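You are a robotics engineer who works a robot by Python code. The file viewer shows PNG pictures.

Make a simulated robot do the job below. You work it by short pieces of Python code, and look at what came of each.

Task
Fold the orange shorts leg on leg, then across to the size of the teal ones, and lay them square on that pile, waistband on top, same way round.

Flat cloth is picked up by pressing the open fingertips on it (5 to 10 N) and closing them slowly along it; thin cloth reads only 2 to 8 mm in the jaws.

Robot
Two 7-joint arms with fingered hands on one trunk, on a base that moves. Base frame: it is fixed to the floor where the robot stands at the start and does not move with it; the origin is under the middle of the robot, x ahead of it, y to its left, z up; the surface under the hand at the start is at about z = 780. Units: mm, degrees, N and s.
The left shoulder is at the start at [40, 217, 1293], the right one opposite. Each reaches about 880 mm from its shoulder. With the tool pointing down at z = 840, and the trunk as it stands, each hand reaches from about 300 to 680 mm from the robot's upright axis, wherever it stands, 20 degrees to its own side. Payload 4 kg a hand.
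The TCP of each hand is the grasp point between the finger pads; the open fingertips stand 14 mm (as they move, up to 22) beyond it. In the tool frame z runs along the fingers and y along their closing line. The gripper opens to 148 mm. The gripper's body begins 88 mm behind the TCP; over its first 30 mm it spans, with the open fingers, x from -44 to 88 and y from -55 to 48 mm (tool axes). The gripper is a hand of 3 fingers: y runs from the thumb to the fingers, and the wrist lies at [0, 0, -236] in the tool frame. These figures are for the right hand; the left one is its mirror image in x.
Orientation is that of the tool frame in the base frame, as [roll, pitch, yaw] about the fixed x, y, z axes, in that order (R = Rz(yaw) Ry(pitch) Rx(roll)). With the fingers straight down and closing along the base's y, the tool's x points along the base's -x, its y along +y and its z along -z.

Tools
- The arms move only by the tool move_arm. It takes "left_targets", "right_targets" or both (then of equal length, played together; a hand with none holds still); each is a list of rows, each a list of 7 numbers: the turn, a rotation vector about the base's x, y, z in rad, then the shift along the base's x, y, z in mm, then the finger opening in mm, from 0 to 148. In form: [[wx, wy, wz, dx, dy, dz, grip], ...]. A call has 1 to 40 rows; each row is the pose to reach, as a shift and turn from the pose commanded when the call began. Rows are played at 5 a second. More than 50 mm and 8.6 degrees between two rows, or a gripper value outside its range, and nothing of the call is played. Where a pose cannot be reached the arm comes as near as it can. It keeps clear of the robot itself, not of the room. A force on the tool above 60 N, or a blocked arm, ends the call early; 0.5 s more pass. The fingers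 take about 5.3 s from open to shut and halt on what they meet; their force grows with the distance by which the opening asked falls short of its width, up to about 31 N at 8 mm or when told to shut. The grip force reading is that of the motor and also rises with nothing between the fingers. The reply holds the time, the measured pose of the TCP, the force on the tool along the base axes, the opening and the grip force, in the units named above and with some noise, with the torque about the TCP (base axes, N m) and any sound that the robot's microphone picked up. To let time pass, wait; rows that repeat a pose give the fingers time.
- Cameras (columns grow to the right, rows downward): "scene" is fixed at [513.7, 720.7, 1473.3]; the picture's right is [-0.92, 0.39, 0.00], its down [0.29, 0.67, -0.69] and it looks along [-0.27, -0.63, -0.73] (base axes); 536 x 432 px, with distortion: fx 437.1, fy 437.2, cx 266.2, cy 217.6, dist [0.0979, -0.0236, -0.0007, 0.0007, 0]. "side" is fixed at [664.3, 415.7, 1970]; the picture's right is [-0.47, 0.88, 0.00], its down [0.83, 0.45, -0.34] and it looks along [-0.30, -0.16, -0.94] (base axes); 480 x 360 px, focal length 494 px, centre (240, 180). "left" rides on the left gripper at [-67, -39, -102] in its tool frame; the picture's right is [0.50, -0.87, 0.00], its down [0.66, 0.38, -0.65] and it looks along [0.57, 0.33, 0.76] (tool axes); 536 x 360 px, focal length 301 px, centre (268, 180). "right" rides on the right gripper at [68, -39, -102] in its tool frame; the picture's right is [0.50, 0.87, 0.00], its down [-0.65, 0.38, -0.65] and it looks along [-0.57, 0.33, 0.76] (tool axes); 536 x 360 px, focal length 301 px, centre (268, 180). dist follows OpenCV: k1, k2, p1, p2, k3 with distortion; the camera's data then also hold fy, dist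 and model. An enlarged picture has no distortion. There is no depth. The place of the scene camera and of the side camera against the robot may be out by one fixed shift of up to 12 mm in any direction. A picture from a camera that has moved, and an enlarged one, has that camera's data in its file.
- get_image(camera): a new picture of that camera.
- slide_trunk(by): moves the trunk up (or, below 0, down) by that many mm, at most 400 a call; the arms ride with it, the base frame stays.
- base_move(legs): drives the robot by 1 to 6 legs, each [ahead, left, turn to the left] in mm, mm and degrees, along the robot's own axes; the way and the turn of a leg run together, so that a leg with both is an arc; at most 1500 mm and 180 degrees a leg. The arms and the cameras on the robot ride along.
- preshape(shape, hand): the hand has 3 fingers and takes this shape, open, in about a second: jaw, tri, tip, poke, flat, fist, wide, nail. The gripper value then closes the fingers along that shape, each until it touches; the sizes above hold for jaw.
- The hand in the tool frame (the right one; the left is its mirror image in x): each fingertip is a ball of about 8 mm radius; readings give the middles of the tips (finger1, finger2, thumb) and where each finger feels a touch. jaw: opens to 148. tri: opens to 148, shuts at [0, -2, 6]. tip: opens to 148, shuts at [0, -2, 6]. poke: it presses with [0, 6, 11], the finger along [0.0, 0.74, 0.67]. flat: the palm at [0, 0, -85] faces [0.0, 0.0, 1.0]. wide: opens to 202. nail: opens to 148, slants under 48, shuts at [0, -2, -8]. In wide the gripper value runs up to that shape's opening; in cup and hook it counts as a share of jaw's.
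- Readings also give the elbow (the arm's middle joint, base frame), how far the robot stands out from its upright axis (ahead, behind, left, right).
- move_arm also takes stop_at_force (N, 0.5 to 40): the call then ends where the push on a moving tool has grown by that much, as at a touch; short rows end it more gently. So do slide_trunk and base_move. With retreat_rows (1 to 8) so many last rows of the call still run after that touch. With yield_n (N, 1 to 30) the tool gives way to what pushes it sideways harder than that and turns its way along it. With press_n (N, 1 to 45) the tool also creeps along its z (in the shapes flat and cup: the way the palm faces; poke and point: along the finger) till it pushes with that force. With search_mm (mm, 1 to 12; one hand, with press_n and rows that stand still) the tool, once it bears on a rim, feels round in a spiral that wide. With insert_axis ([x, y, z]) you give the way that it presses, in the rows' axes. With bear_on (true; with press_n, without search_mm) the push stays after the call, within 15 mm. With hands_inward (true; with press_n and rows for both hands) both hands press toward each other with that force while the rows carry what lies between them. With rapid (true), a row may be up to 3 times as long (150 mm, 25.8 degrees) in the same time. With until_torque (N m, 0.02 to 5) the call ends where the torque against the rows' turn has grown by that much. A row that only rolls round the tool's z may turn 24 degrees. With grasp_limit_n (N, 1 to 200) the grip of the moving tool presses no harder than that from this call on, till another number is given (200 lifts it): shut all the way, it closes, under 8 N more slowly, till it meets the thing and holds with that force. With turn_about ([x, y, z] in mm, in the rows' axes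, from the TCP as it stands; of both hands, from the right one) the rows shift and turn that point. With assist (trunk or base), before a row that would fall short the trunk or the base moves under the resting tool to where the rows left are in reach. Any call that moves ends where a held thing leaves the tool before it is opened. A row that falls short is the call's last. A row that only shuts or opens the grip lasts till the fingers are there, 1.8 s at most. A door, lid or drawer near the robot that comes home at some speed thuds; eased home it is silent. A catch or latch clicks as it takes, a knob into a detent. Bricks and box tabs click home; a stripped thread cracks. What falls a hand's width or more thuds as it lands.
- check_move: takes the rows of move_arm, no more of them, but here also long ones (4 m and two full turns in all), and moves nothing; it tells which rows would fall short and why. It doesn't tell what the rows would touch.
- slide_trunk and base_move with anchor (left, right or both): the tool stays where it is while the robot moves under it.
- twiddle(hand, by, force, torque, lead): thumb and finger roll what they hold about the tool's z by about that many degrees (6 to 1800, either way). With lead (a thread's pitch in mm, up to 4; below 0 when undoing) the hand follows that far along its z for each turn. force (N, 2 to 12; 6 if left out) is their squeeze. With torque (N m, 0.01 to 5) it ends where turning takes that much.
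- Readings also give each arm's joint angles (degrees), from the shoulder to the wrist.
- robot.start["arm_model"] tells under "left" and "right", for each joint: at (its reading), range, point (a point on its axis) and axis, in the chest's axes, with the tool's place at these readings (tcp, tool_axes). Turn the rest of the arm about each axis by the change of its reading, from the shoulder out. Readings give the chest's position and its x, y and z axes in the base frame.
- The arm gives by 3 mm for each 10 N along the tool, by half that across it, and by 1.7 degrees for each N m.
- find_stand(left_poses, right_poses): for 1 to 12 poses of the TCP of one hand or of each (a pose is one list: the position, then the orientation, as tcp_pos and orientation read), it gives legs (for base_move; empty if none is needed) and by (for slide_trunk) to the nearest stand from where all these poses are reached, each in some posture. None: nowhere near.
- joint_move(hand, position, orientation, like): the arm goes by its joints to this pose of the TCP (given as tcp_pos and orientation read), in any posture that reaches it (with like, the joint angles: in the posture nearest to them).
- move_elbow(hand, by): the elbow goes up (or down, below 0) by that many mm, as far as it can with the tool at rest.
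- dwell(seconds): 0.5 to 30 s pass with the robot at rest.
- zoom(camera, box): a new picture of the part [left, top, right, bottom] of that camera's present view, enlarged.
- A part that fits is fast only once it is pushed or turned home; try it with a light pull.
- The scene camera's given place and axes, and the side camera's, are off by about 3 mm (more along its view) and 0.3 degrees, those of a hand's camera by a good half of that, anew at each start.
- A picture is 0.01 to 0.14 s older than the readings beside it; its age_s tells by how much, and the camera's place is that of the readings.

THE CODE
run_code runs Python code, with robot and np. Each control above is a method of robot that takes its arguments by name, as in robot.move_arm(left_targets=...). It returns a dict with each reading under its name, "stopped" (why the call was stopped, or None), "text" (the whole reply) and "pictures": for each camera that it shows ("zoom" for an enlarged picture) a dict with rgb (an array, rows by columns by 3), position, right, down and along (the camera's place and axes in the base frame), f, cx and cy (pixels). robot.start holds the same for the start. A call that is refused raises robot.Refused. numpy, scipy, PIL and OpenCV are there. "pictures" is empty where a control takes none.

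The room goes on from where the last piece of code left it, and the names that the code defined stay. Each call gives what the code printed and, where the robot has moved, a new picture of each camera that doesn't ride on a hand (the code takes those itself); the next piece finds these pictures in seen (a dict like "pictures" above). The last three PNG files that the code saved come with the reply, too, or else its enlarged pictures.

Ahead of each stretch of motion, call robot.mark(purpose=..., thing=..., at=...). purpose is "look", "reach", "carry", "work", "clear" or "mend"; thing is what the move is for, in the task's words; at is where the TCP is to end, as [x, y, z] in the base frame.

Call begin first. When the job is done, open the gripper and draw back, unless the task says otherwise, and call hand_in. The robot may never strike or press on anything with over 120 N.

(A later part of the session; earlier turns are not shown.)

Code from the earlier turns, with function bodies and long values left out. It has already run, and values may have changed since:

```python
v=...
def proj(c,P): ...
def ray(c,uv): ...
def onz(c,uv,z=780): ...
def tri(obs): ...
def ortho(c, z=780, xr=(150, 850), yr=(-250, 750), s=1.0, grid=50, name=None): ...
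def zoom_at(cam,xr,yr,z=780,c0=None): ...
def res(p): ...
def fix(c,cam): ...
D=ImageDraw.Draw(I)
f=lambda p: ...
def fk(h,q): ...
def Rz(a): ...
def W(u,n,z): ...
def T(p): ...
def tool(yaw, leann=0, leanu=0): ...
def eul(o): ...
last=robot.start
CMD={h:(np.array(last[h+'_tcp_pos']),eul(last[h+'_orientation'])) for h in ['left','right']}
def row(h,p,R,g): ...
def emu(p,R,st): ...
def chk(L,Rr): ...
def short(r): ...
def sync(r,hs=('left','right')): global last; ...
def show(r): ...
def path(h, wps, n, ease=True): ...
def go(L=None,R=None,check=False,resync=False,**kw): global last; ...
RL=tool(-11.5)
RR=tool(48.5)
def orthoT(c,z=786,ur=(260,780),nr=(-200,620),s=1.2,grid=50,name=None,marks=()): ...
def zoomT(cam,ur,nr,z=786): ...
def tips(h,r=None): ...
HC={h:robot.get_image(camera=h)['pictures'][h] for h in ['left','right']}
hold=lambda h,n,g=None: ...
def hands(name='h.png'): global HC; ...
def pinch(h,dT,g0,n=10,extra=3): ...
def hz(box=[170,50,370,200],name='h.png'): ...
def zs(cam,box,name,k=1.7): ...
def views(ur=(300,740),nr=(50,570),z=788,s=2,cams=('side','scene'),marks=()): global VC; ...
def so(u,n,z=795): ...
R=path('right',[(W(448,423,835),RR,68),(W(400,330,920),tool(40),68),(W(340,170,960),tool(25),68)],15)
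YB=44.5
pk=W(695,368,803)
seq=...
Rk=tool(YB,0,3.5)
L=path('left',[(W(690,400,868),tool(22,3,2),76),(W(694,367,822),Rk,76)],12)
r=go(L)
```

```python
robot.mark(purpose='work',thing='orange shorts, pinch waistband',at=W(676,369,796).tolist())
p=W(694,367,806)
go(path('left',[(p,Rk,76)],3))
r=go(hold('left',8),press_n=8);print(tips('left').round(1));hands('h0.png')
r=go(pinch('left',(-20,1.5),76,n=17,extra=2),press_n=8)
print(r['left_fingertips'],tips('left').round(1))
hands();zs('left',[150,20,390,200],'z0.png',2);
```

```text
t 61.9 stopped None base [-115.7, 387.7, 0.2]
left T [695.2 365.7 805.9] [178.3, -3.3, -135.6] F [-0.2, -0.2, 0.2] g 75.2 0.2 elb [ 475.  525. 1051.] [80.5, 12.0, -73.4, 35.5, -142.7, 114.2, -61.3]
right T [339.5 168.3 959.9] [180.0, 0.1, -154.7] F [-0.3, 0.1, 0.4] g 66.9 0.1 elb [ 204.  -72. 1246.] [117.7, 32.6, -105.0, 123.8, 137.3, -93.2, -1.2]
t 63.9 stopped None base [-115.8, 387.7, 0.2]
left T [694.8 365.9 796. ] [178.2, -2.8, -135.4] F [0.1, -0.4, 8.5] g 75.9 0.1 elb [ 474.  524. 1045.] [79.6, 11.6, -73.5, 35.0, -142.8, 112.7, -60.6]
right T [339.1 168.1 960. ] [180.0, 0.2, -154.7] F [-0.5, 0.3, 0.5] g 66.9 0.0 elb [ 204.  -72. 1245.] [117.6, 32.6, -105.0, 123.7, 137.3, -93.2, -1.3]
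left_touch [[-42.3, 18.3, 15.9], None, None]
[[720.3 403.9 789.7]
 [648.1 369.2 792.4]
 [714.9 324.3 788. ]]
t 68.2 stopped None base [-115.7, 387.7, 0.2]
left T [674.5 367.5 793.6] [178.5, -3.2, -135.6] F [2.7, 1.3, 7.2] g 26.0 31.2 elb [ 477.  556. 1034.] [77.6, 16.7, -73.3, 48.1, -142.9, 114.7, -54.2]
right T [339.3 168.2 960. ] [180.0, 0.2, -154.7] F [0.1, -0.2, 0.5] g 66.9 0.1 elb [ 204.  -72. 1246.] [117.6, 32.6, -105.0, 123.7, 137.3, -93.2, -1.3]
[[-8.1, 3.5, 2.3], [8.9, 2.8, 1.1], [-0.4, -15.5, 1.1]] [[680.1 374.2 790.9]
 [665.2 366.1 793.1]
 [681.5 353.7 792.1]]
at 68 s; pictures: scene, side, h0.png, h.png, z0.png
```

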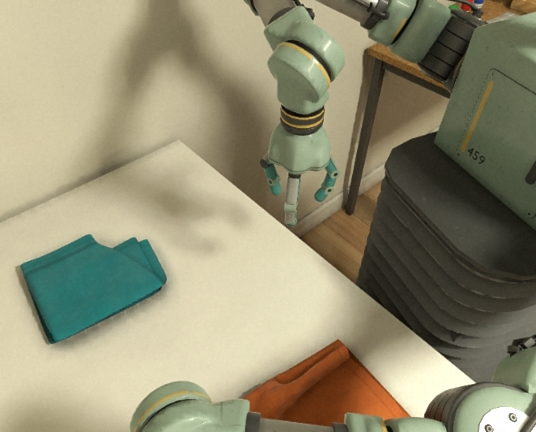

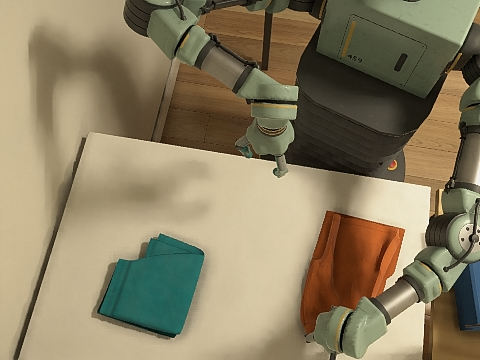

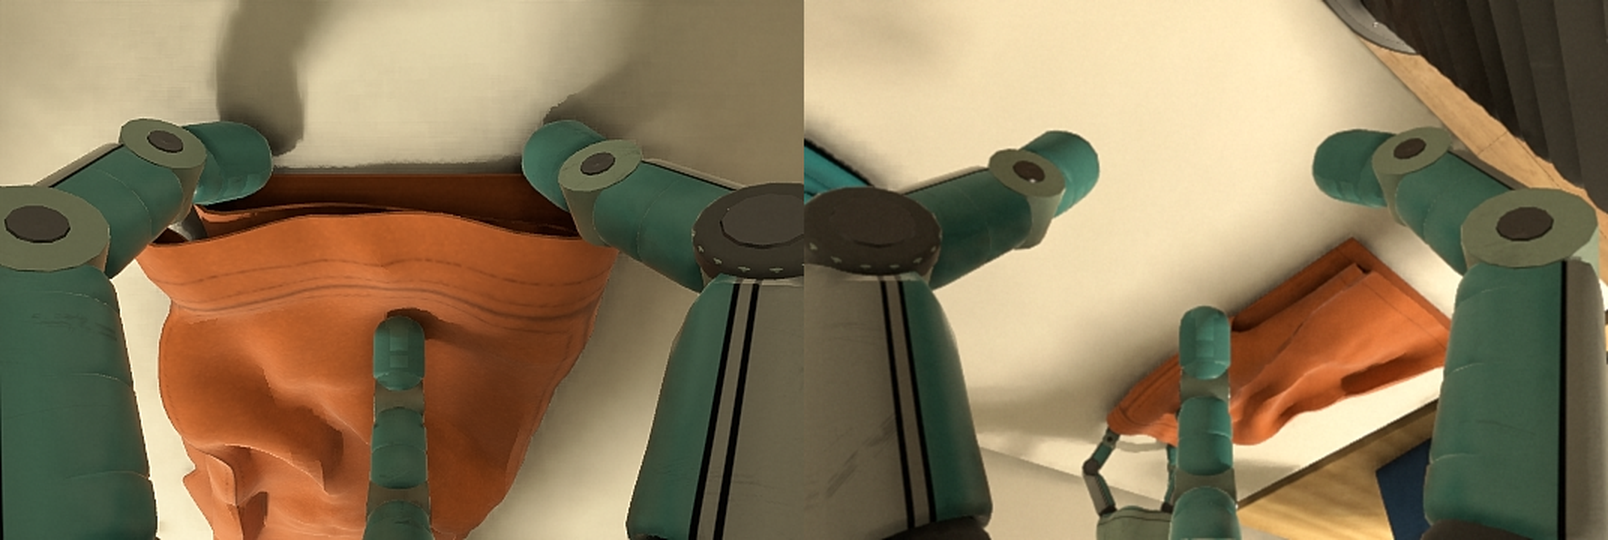

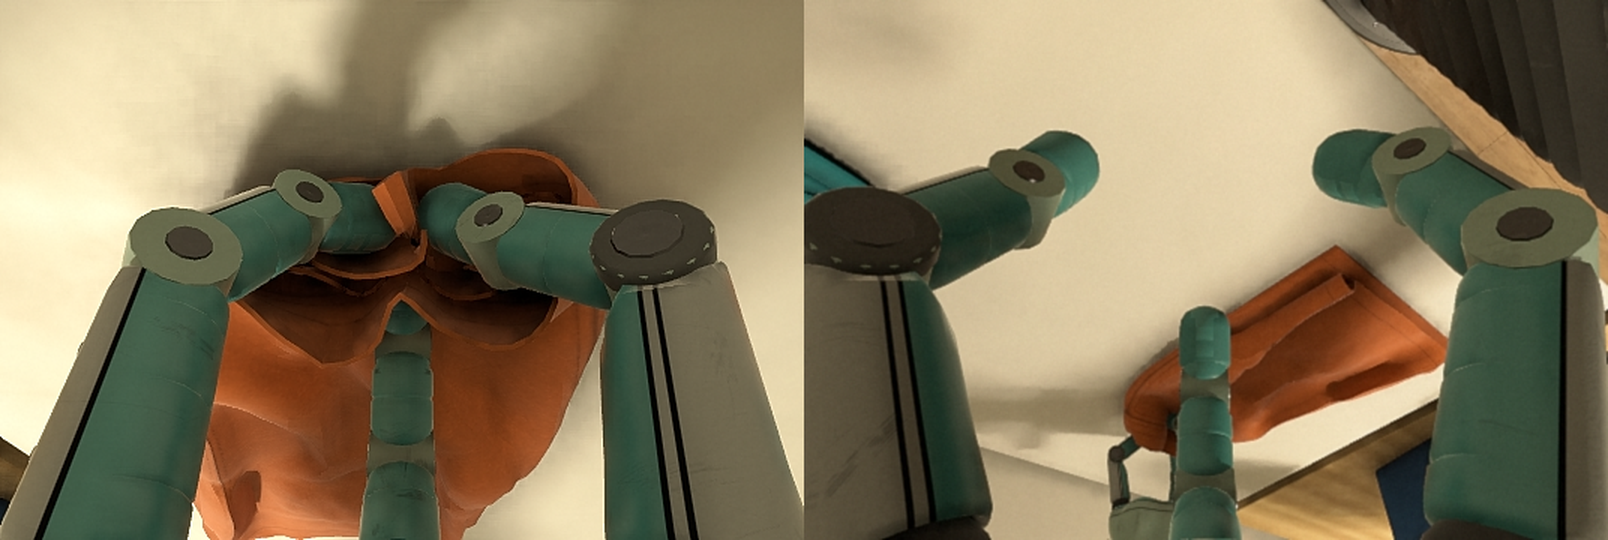

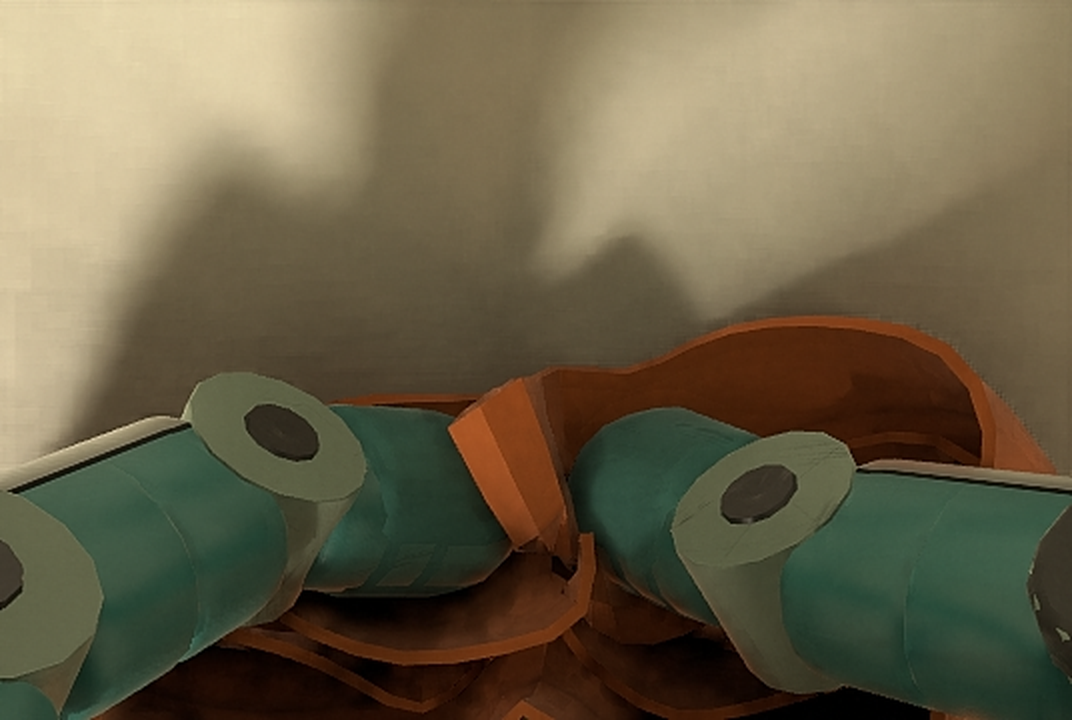

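```python
views(ur=(330,740),nr=(230,570),s=2.4,cams=('side',),z=790);import shutil;shutil.copy('v0.png','before.png')
robot.mark(purpose='work',thing='orange shorts, fold across',at=W(585,374,912).tolist())
L=path('left',[(W(670,368,822),tool(YB,0,2),0),(W(640,370,875),tool(YB,0,-3),0),(W(588,374,915),tool(YB,0,-10),0)],15)
print(go(L,check=True));r=go(L,resync=True)
hands();views(ur=(330,740),nr=(230,570),s=2.4,cams=('side',),z=790)
```

```text
ok
t 72.4 stopped None base [-115.8, 387.7, 0.2]
left T [586.8 374.3 909.8] [-175.8, 8.9, -134.9] F [0.0, -0.5, -0.7] g 25.5 30.9 elb [ 482.  643. 1097.] [88.3, 30.8, -79.2, 96.4, -143.0, 122.7, -24.1]
right T [339.6 168.5 959.9] [180.0, 0.1, -154.7] F [0.8, 0.0, 0.0] g 66.9 0.2 elb [ 203.  -72. 1245.] [117.8, 32.6, -104.9, 123.7, 137.6, -93.3, -1.3]
at 72 s; pictures: scene, side, before.png, h.png, v0.png
```

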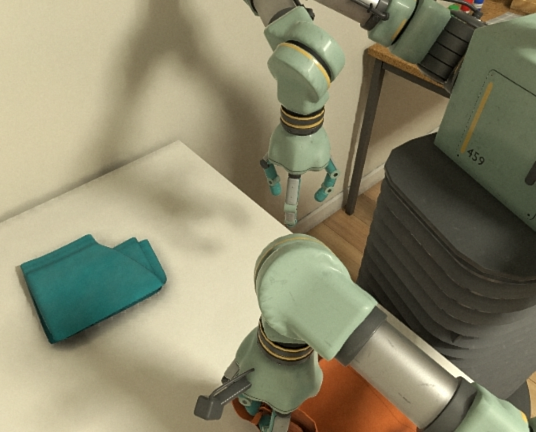

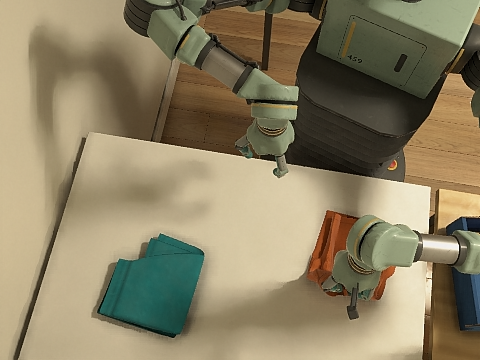

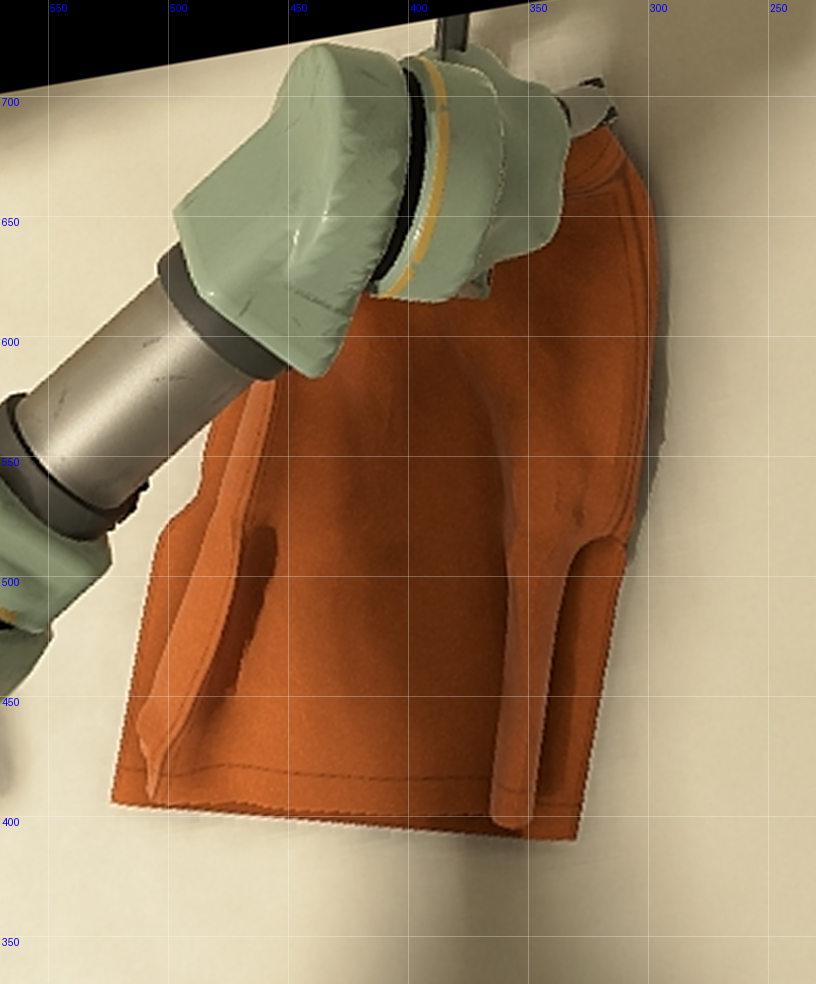

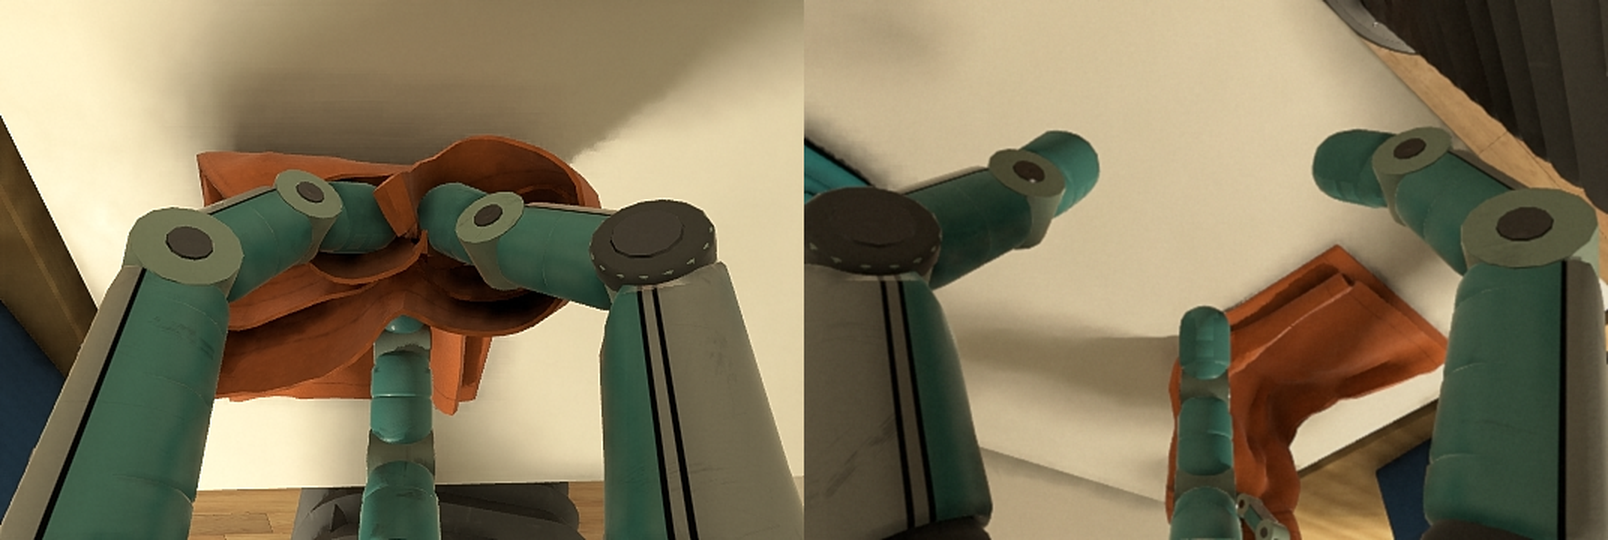

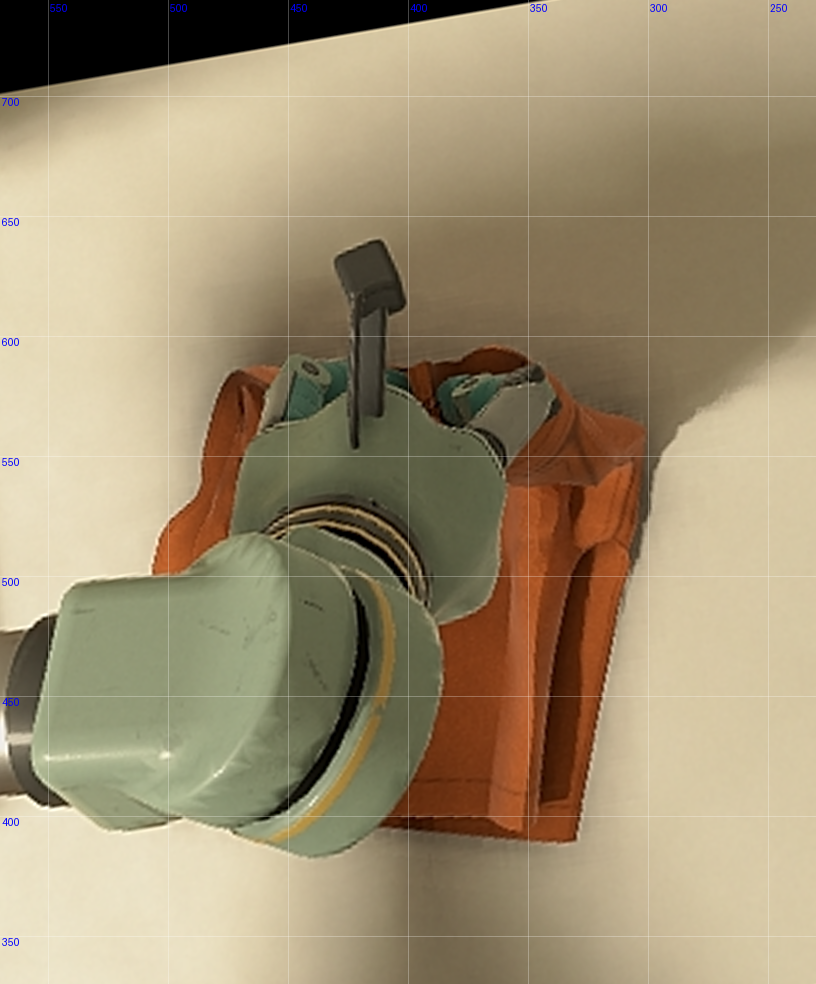

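```python
robot.mark(purpose='work',thing='orange shorts, fold across',at=W(362,393,832).tolist())
d=W(-140,11.5,0)
r=robot.base_move(legs=[[d[0],d[1],0]]);sync(r);show(r);print(T([*r['robot x, y, heading'][:2],0]))
hands('h0.png')
L=path('left',[(W(400,390,878),tool(YB,0,-22),0),(W(368,393,832),tool(YB,0,-36),0)],12)
c=go(L,check=True);print(c)
if c=='ok':
    r=go(L)
    hands();views(ur=(260,600),nr=(250,590),s=2.6,cams=('side','scene'),z=795)
```

```text
t 74.5 stopped None base [-249.7, 349.4, -0.1]
left T [448.2 383.7 909.2] [-175.8, 8.9, -135.0] F [0.6, -0.7, -0.9] g 25.3 31.5 elb [ 342.  653. 1097.] [88.3, 30.7, -79.2, 96.2, -143.0, 122.7, -24.2]
right T [200.  178.8 959.5] [180.0, 0.1, -154.8] F [-0.1, 0.2, 0.2] g 66.9 0.1 elb [  62.  -62. 1245.] [117.8, 32.6, -104.9, 123.6, 137.6, -93.3, -1.4]
[-125.93016976  410.57525783    0.        ]
ok
t 77.3 stopped None base [-249.7, 349.4, -0.1]
left T [367.2 392.9 833.1] [-162.6, 31.8, -130.5] F [-0.2, -1.8, -0.2] g 25.3 31.2 elb [ 343.  620. 1139.] [98.7, 25.1, -117.3, 130.8, -163.8, 108.8, 31.5]
right T [199.3 178.7 960.2] [180.0, 0.2, -154.8] F [0.1, -0.2, 0.2] g 66.9 0.0 elb [  62.  -61. 1245.] [117.8, 32.6, -105.0, 123.6, 137.5, -93.3, -1.4]
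at 79 s; pictures: scene, side, h.png, v0.png, v1.png
```

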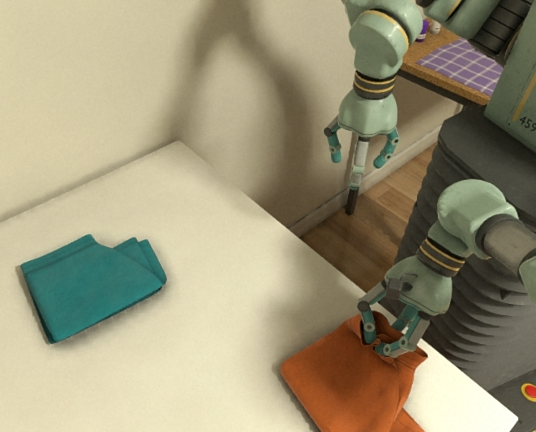

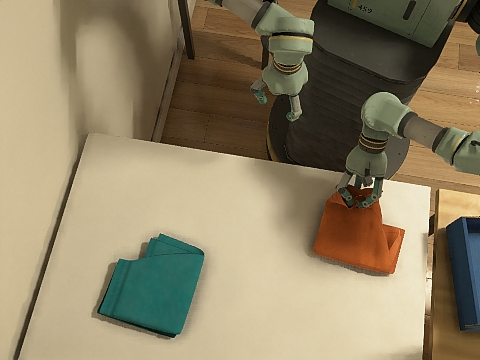

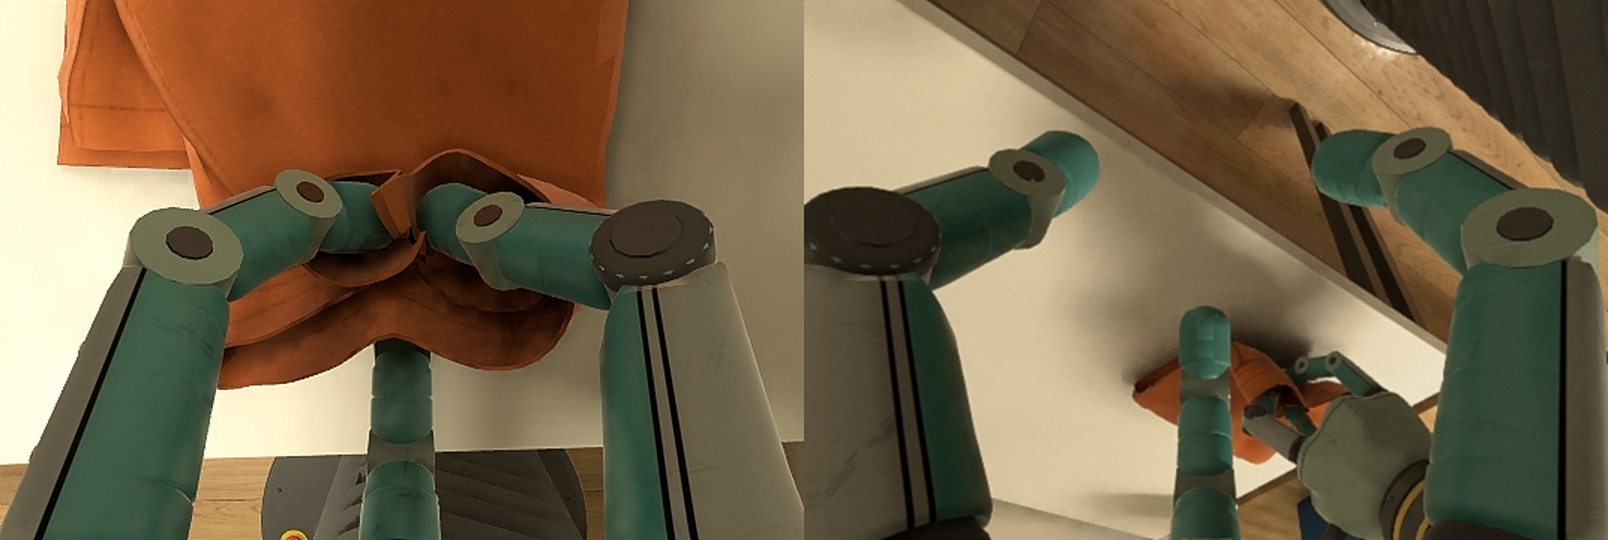

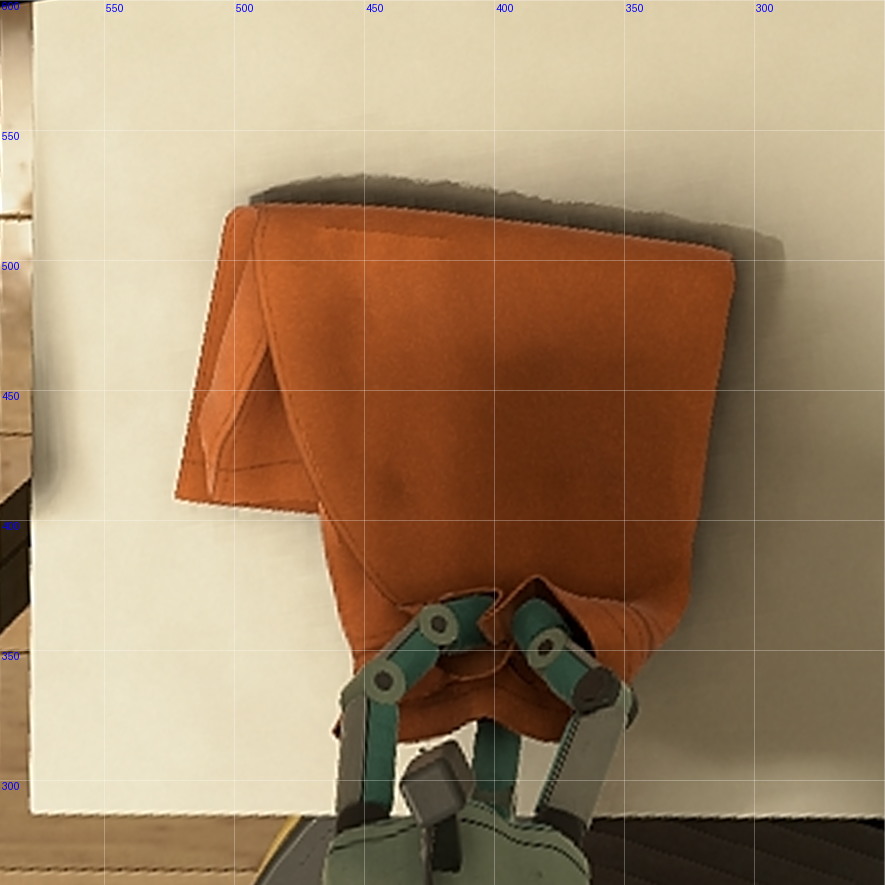

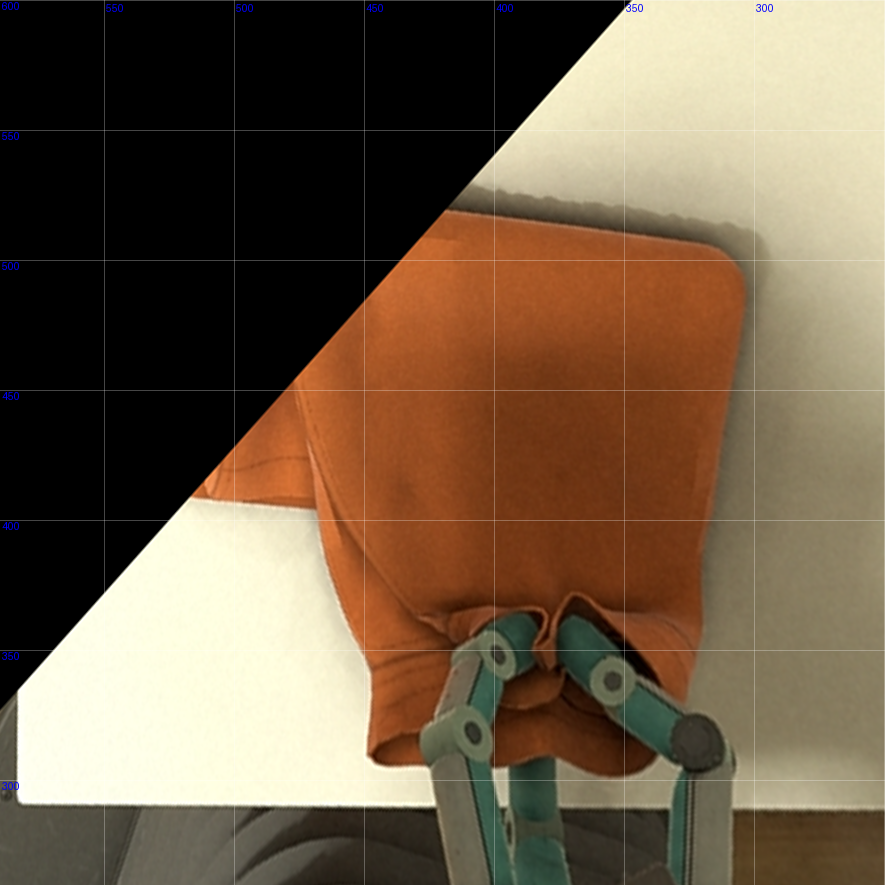

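```python
robot.mark(purpose='clear',thing='orange shorts, waistband',at=W(305,398,850).tolist())
L=[(W(u,n,z),tool(YB,0,-ln),g) for u,n,z,ln,g in [(367,393,827,36,0),(367,393,820,36,0),(366,393,816,36,0),(366,393,816,36,28),(364,393,816,36,34),(358,393.5,816,35,36),(349,394,817,33,36),(338,395,819,31,36),(326,396,823,28,36),(316,397,830,25,36),(309,398,840,22,36),(305,398,852,19,36)]]
c=go(L,check=True);print(c)
if c=='ok':
    r=go(L)
    hands();views(ur=(260,600),nr=(250,590),s=2.6,cams=('side','scene'),z=795)
```

```text
ok
t 81.7 stopped None base [-249.7, 349.4, -0.1]
left T [304.7 397.9 852.9] [-171.3, 17.0, -134.3] F [0.1, -1.1, -0.6] g 36.1 0.0 elb [ 340.  642. 1155.] [101.0, 28.6, -108.1, 133.5, -139.9, 102.2, 29.3]
right T [199.2 178.8 959.9] [180.0, 0.1, -154.8] F [0.7, -0.2, 0.6] g 66.9 0.0 elb [  62.  -62. 1245.] [117.9, 32.6, -104.9, 123.5, 137.7, -93.4, -1.4]
at 82 s; pictures: scene, side, h.png, v0.png, v1.png
```

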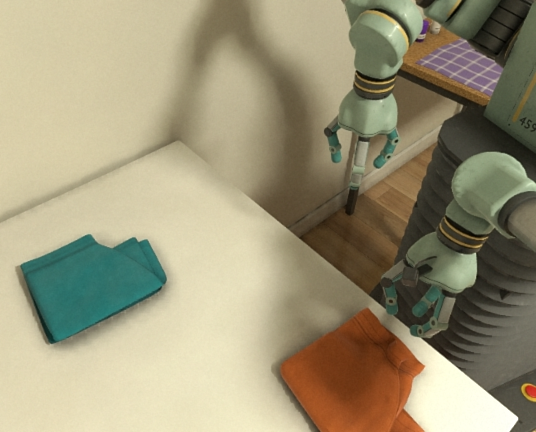

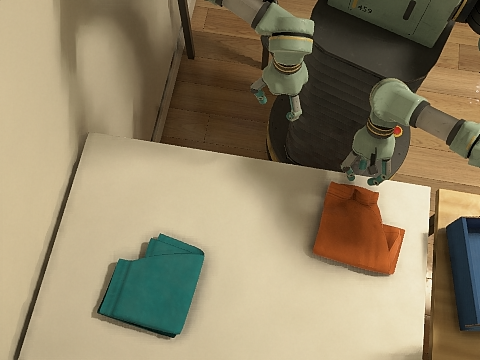

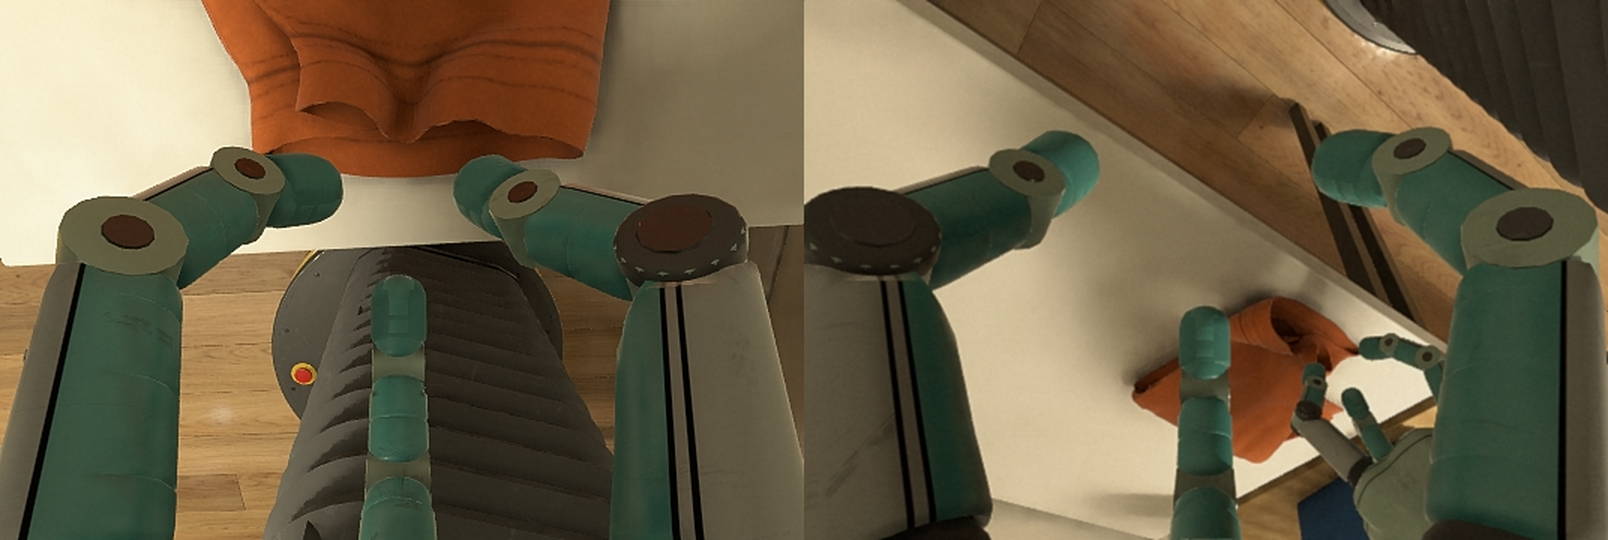

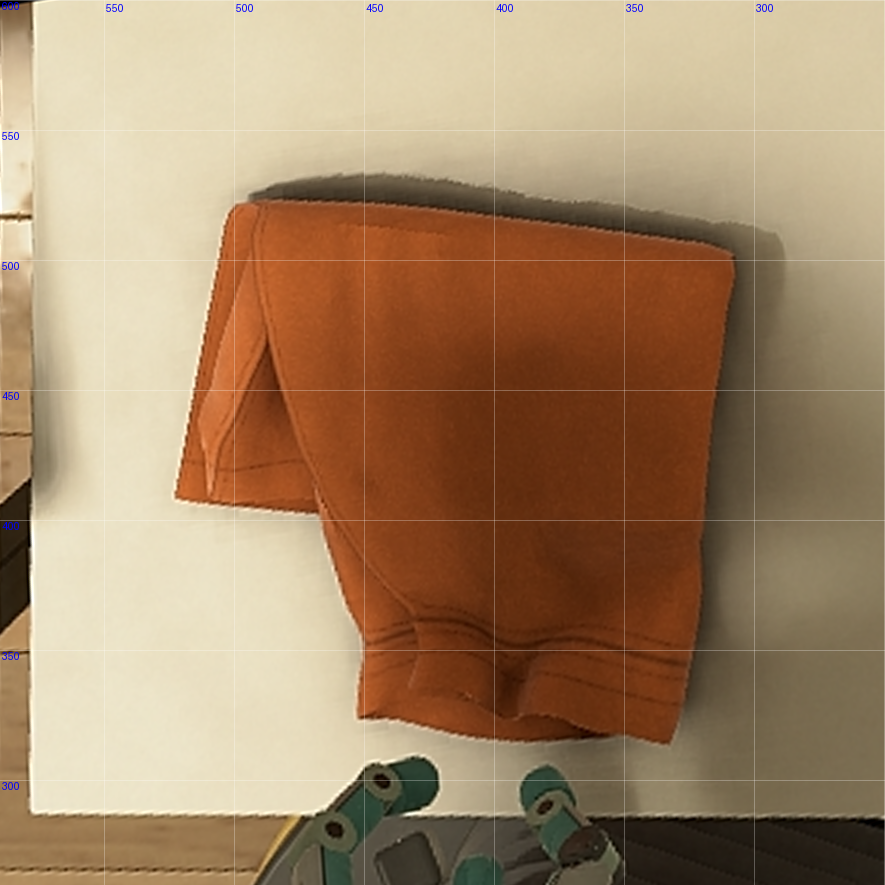

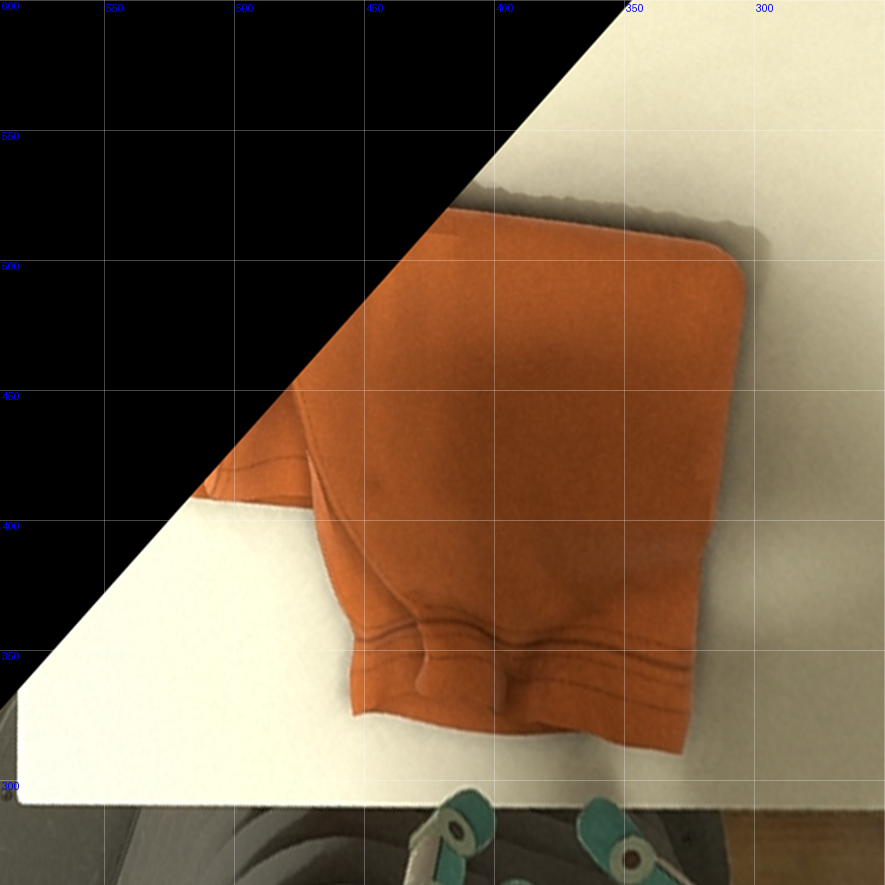

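```python
YC=-77.0;YD=YC+89.5
def emu2(p,R,st):
    # pose as it would have to be reached from the present stand
    bx,by,bh=last['robot x, y, heading'];u0,n0,hd=st
    Q=Rz(bh-hd);return Q@(p-W(u0,n0,0))+np.array([bx,by,0]),Q@R
seq=[(W(500,402,890),tool(YC,0,3),80),(W(500,402,797),tool(YC,0,6),80),(W(430,405,900),tool(YC,0,0),0),(W(400,405,1000),tool(YC,0,0),0),(W(530,130,1020),tool(YC+45,5,0),0),(W(626,-150,1000),tool(YD,15,0),0),(W(636,-60,900),tool(YD,28,0),0),(W(645,25,825),tool(YD,38,0),0),(W(650,85,850),tool(YD,28,0),40),(W(600,150,950),tool(YD,10,0),60)]
for st in [(10,270,30),(10,300,30),(10,240,30),(10,270,22)]:
    r=robot.check_move(right_targets=[row('right',*emu2(p,R,st),g) for p,R,g in seq]);print(st,[v for k,v in r.items() if 'short' in k])
zs('right',[200,170,400,320],'z0.png',2);zs('scene',[265,295,440,432],'z1.png',2);
```

```text
(10, 270, 30) ['row 4, 5 (row 4: the arm would meet the other arm; short by 41.0 mm and 0.0 degrees; another posture of the arm reaches the last pose; with assist the robot looks for a place from which the rows are in reach)']
(10, 300, 30) ['row 4, 5, 6 (row 4: the arm would meet the other arm; short by 59.0 mm and 0.0 degrees; another posture of the arm reaches the last pose; with assist the robot looks for a place from which the rows are in reach)']
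(10, 240, 30) ['row 4, 5 (row 4: the arm would meet the other arm; short by 58.0 mm and 0.0 degrees; another posture of the arm reaches the last pose; with assist the robot looks for a place from which the rows are in reach)']
(10, 270, 22) ['row 1, 4, 5, 6 (row 1: the arm would meet the other arm; short by 83.0 mm and 40.0 degrees; another posture of the arm reaches the last pose; with assist the robot looks for a place from which the rows are in reach)']
at 82 s; pictures: scene, side, z0.png, z1.png
```

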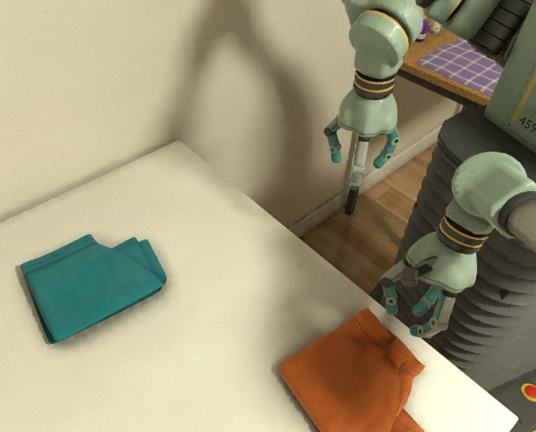

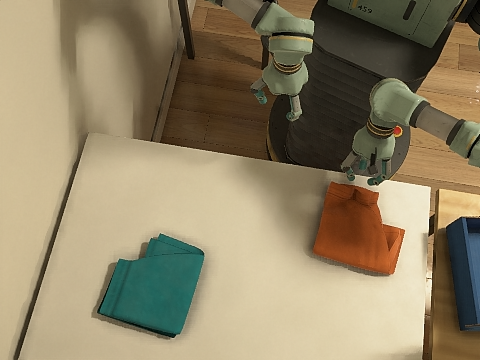

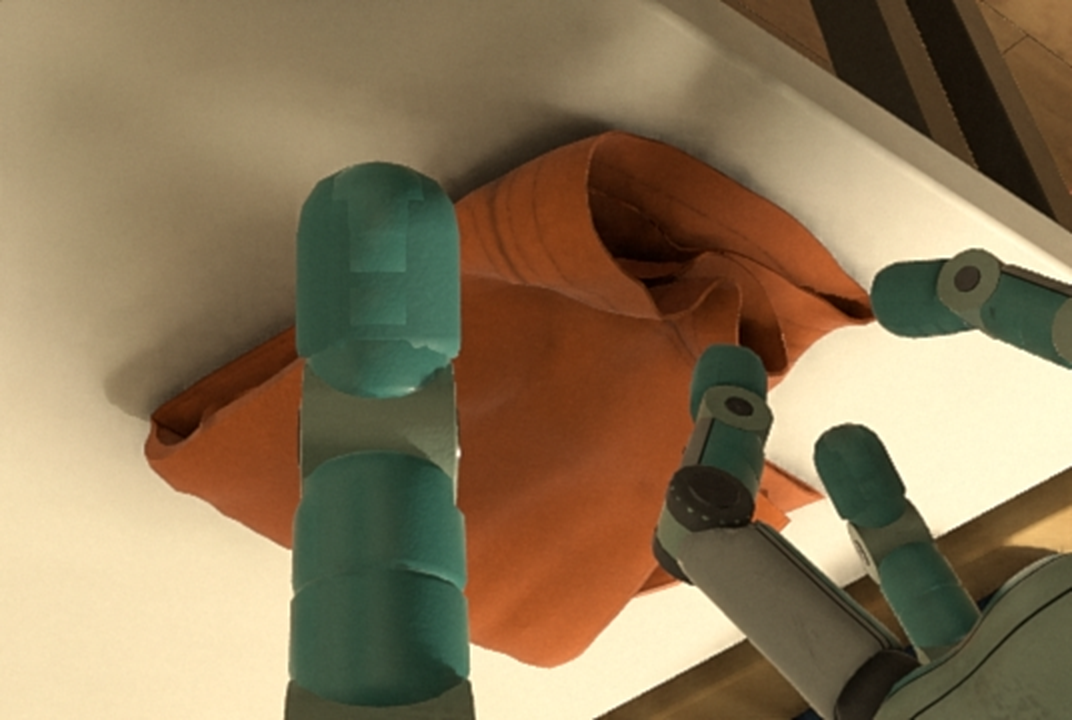

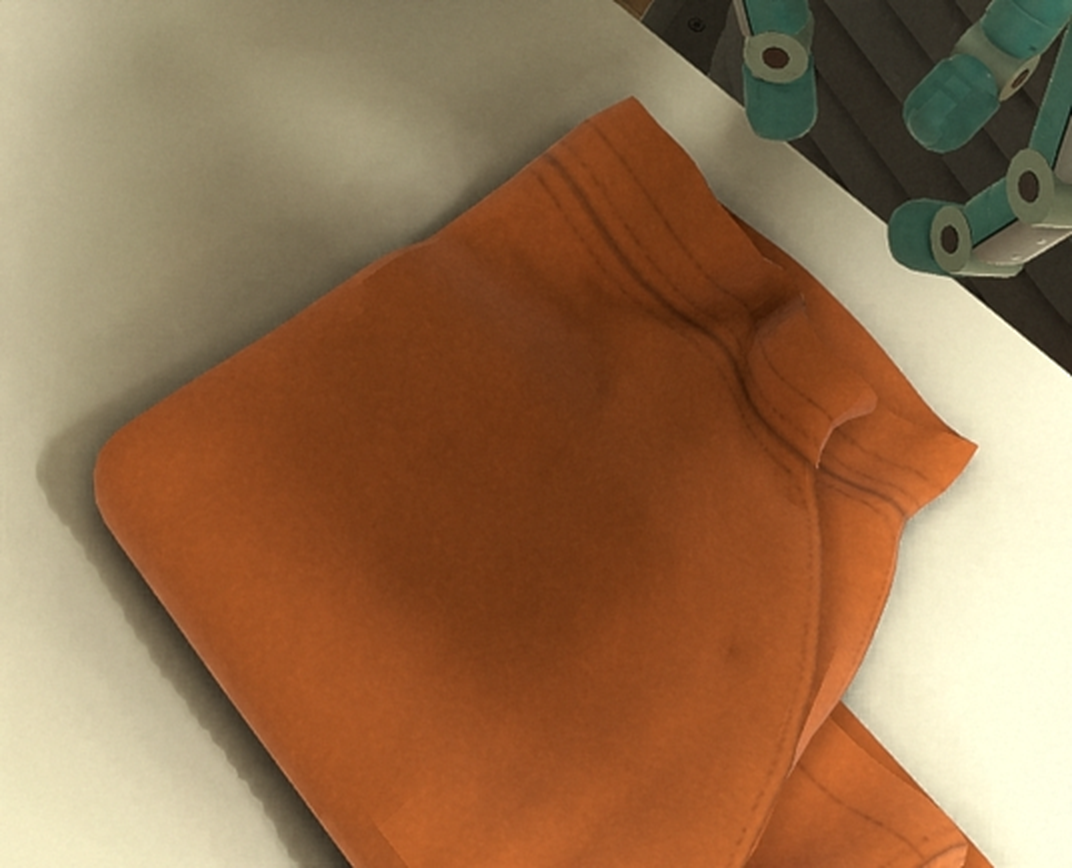

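```python
st=(10,270,30)
bx,by,bh=last['robot x, y, heading']
pl=np.array([bx+330,by+400,1030.])
pr,Rr=emu2(W(505,402,900),tool(YC,0,3),st)
L=path('left',[(CMD['left'][0]+np.array([-5,40,60]),tool(35,0,-8),45),(pl,tool(0),60)],19)
R=path('right',[(pr,Rr,84)],19)
c=go(L,R,check=True);print(c,T(pr),T(pl))
assert c=='ok'
robot.mark(purpose='reach',thing='folded orange shorts, fold edge',at=W(505,402,900).tolist())
r=go(L,R)
D=W(st[0],st[1],0)-np.array([bx,by,0]);th=st[2]-bh
v=Rz(-bh-th/2)@D/np.sinc(th/360)
print(v)
r=robot.base_move(legs=[[v[0],v[1],th]]);sync(r);show(r);print(T([*r['robot x, y, heading'][:2],0]))
hands()
```

```text
ok [368.51920073 276.52743045 900.        ] [ 313.93849902  685.1941833  1030.        ]
Traceback (most recent call last):
  File "code40", line 11, in <module>
    r=go(L,R)
  File "code13", line 32, in go
    r=robot.move_arm(**a,**kw); last=r
Refused: row 10 steps farther than a row can; nothing moved
at 82 s; pictures: scene, side
```

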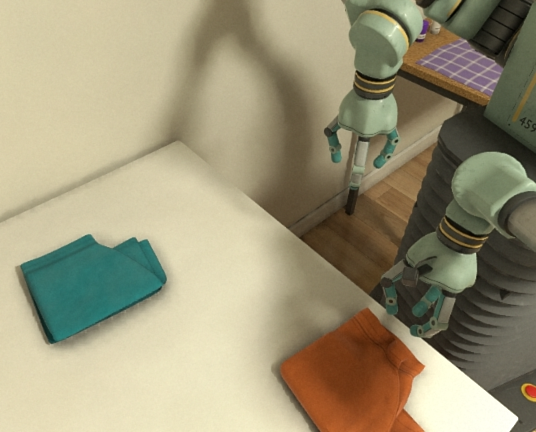

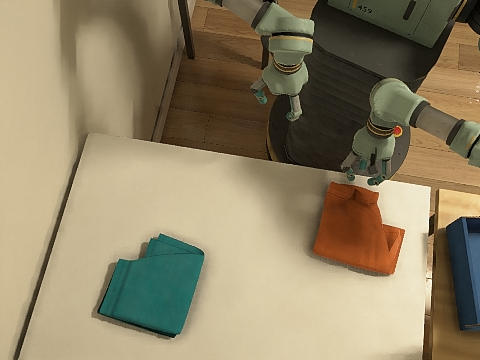

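```python
L=path('left',[(CMD['left'][0]+np.array([-5,40,60]),tool(35,0,-8),45),(pl,tool(0),60)],22)
R=path('right',[(pr,Rr,84)],22)
c=go(L,R,check=True);assert c=='ok',c
robot.mark(purpose='reach',thing='folded orange shorts, fold edge',at=W(505,402,900).tolist())
r=go(L,R)
D=W(st[0],st[1],0)-np.array([bx,by,0]);th=st[2]-bh
v=Rz(-bh-th/2)@D/np.sinc(th/360)
print(v)
r=robot.base_move(legs=[[v[0],v[1],th]]);sync(r);show(r);print(T([*r['robot x, y, heading'][:2],0]))
hands()
```

```text
t 86.7 stopped None base [-249.7, 349.4, -0.1]
left T [ 313.3  686.2 1029.9] [-179.8, -0.2, 179.9] F [0.4, -0.8, 0.1] g 58.0 0.0 elb [ 163.  910. 1187.] [145.3, 75.8, -119.5, 120.6, -114.9, 132.0, -94.0]
right T [368.2 277.  900.4] [-176.8, 0.4, 72.9] F [0.3, -0.4, 0.8] g 83.5 0.1 elb [ 173.   95. 1222.] [111.6, 2.4, -118.7, 78.3, 145.8, -83.2, 105.0]
[ 146.04737427 -133.41772294    0.        ]
t 89.1 stopped None base [-76.4, 263.2, 29.7]
left T [ 256.9  727.9 1030. ] [-179.8, -0.3, -150.4] F [0.8, -0.3, -0.6] g 58.0 0.0 elb [  15.  848. 1187.] [145.2, 75.7, -119.5, 120.6, -114.8, 132.0, -94.0]
right T [507.2 400.  899.4] [-176.8, 0.5, 102.6] F [0.9, 0.5, 0.4] g 83.5 0.2 elb [ 427.  146. 1222.] [111.6, 2.3, -118.8, 78.3, 145.6, -83.2, 105.1]
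[ 11.06265831 273.8408618    0.        ]
at 89 s; pictures: scene, side, h.png
```

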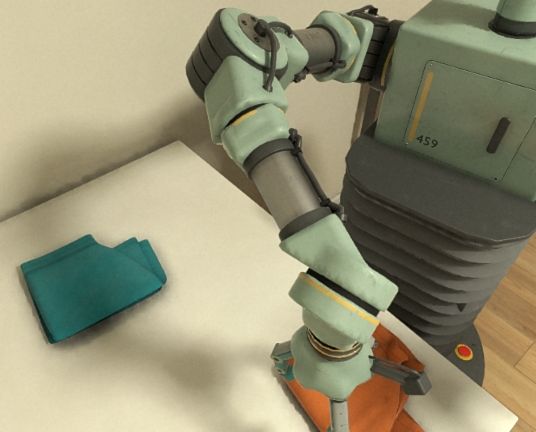

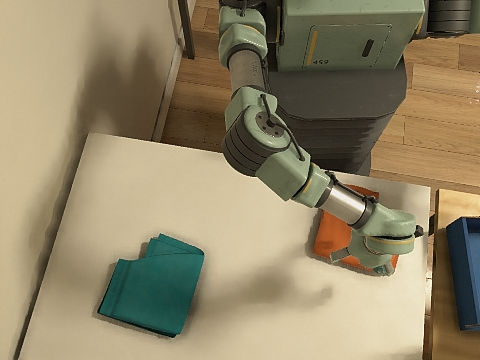

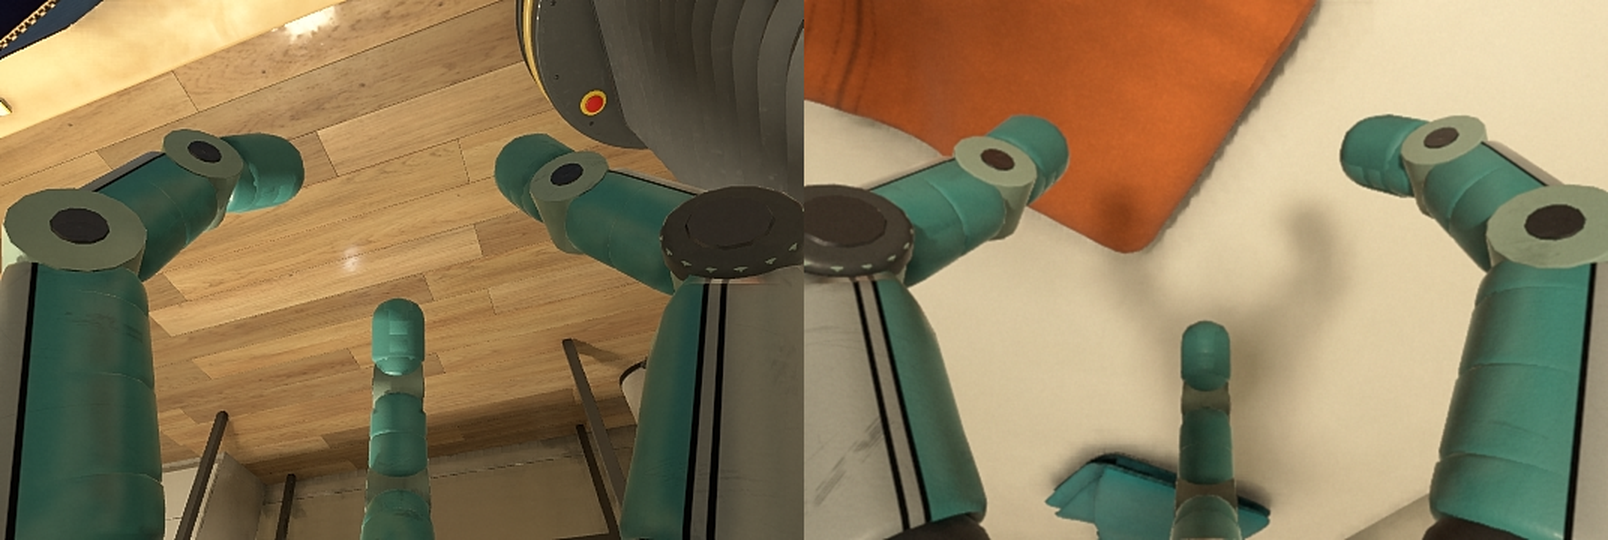

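```python
Rc=tool(YC,0,7)
p=W(509,401,835)
R=path('right',[(p,Rc,70)],6)
print(robot.check_move(right_targets=[row('right',*w) for w in R])['text'],p)
robot.mark(purpose='reach',thing='folded orange shorts, fold edge',at=p.tolist())
r=go(R=R)
hands();print(tips('right').round(1))
orthoT(HC['right'],z=800,ur=(420,580),nr=(290,510),s=4,grid=10,marks=[(t[0],t[1],8) for t in tips('right')],name='o1.png');
```

```text
every row is in reach
right fingertips at the last pose, as now bent (base frame): [[369.0, 588.0, 826.0], [388.0, 505.0, 827.0], [306.0, 530.0, 836.0]] [355.45757328 541.78585585 835.        ]
t 90.7 stopped None base [-76.4, 263.2, 29.8]
left T [ 256.   728.4 1029.8] [-179.8, -0.3, -150.4] F [0.9, -1.2, -0.4] g 58.0 0.1 elb [  15.  848. 1187.] [145.3, 75.8, -119.5, 120.6, -114.9, 132.0, -94.0]
right T [508.3 401.3 835.5] [-173.3, 0.6, 103.1] F [0.7, 0.4, 0.2] g 70.6 0.0 elb [ 443.  149. 1162.] [101.7, 2.4, -116.5, 74.0, 140.5, -83.7, 103.6]
[[532.8 436.  827.1]
 [525.9 362.1 828. ]
 [465.3 404.5 834.1]]
at 91 s; pictures: scene, side, h.png, o1.png
```

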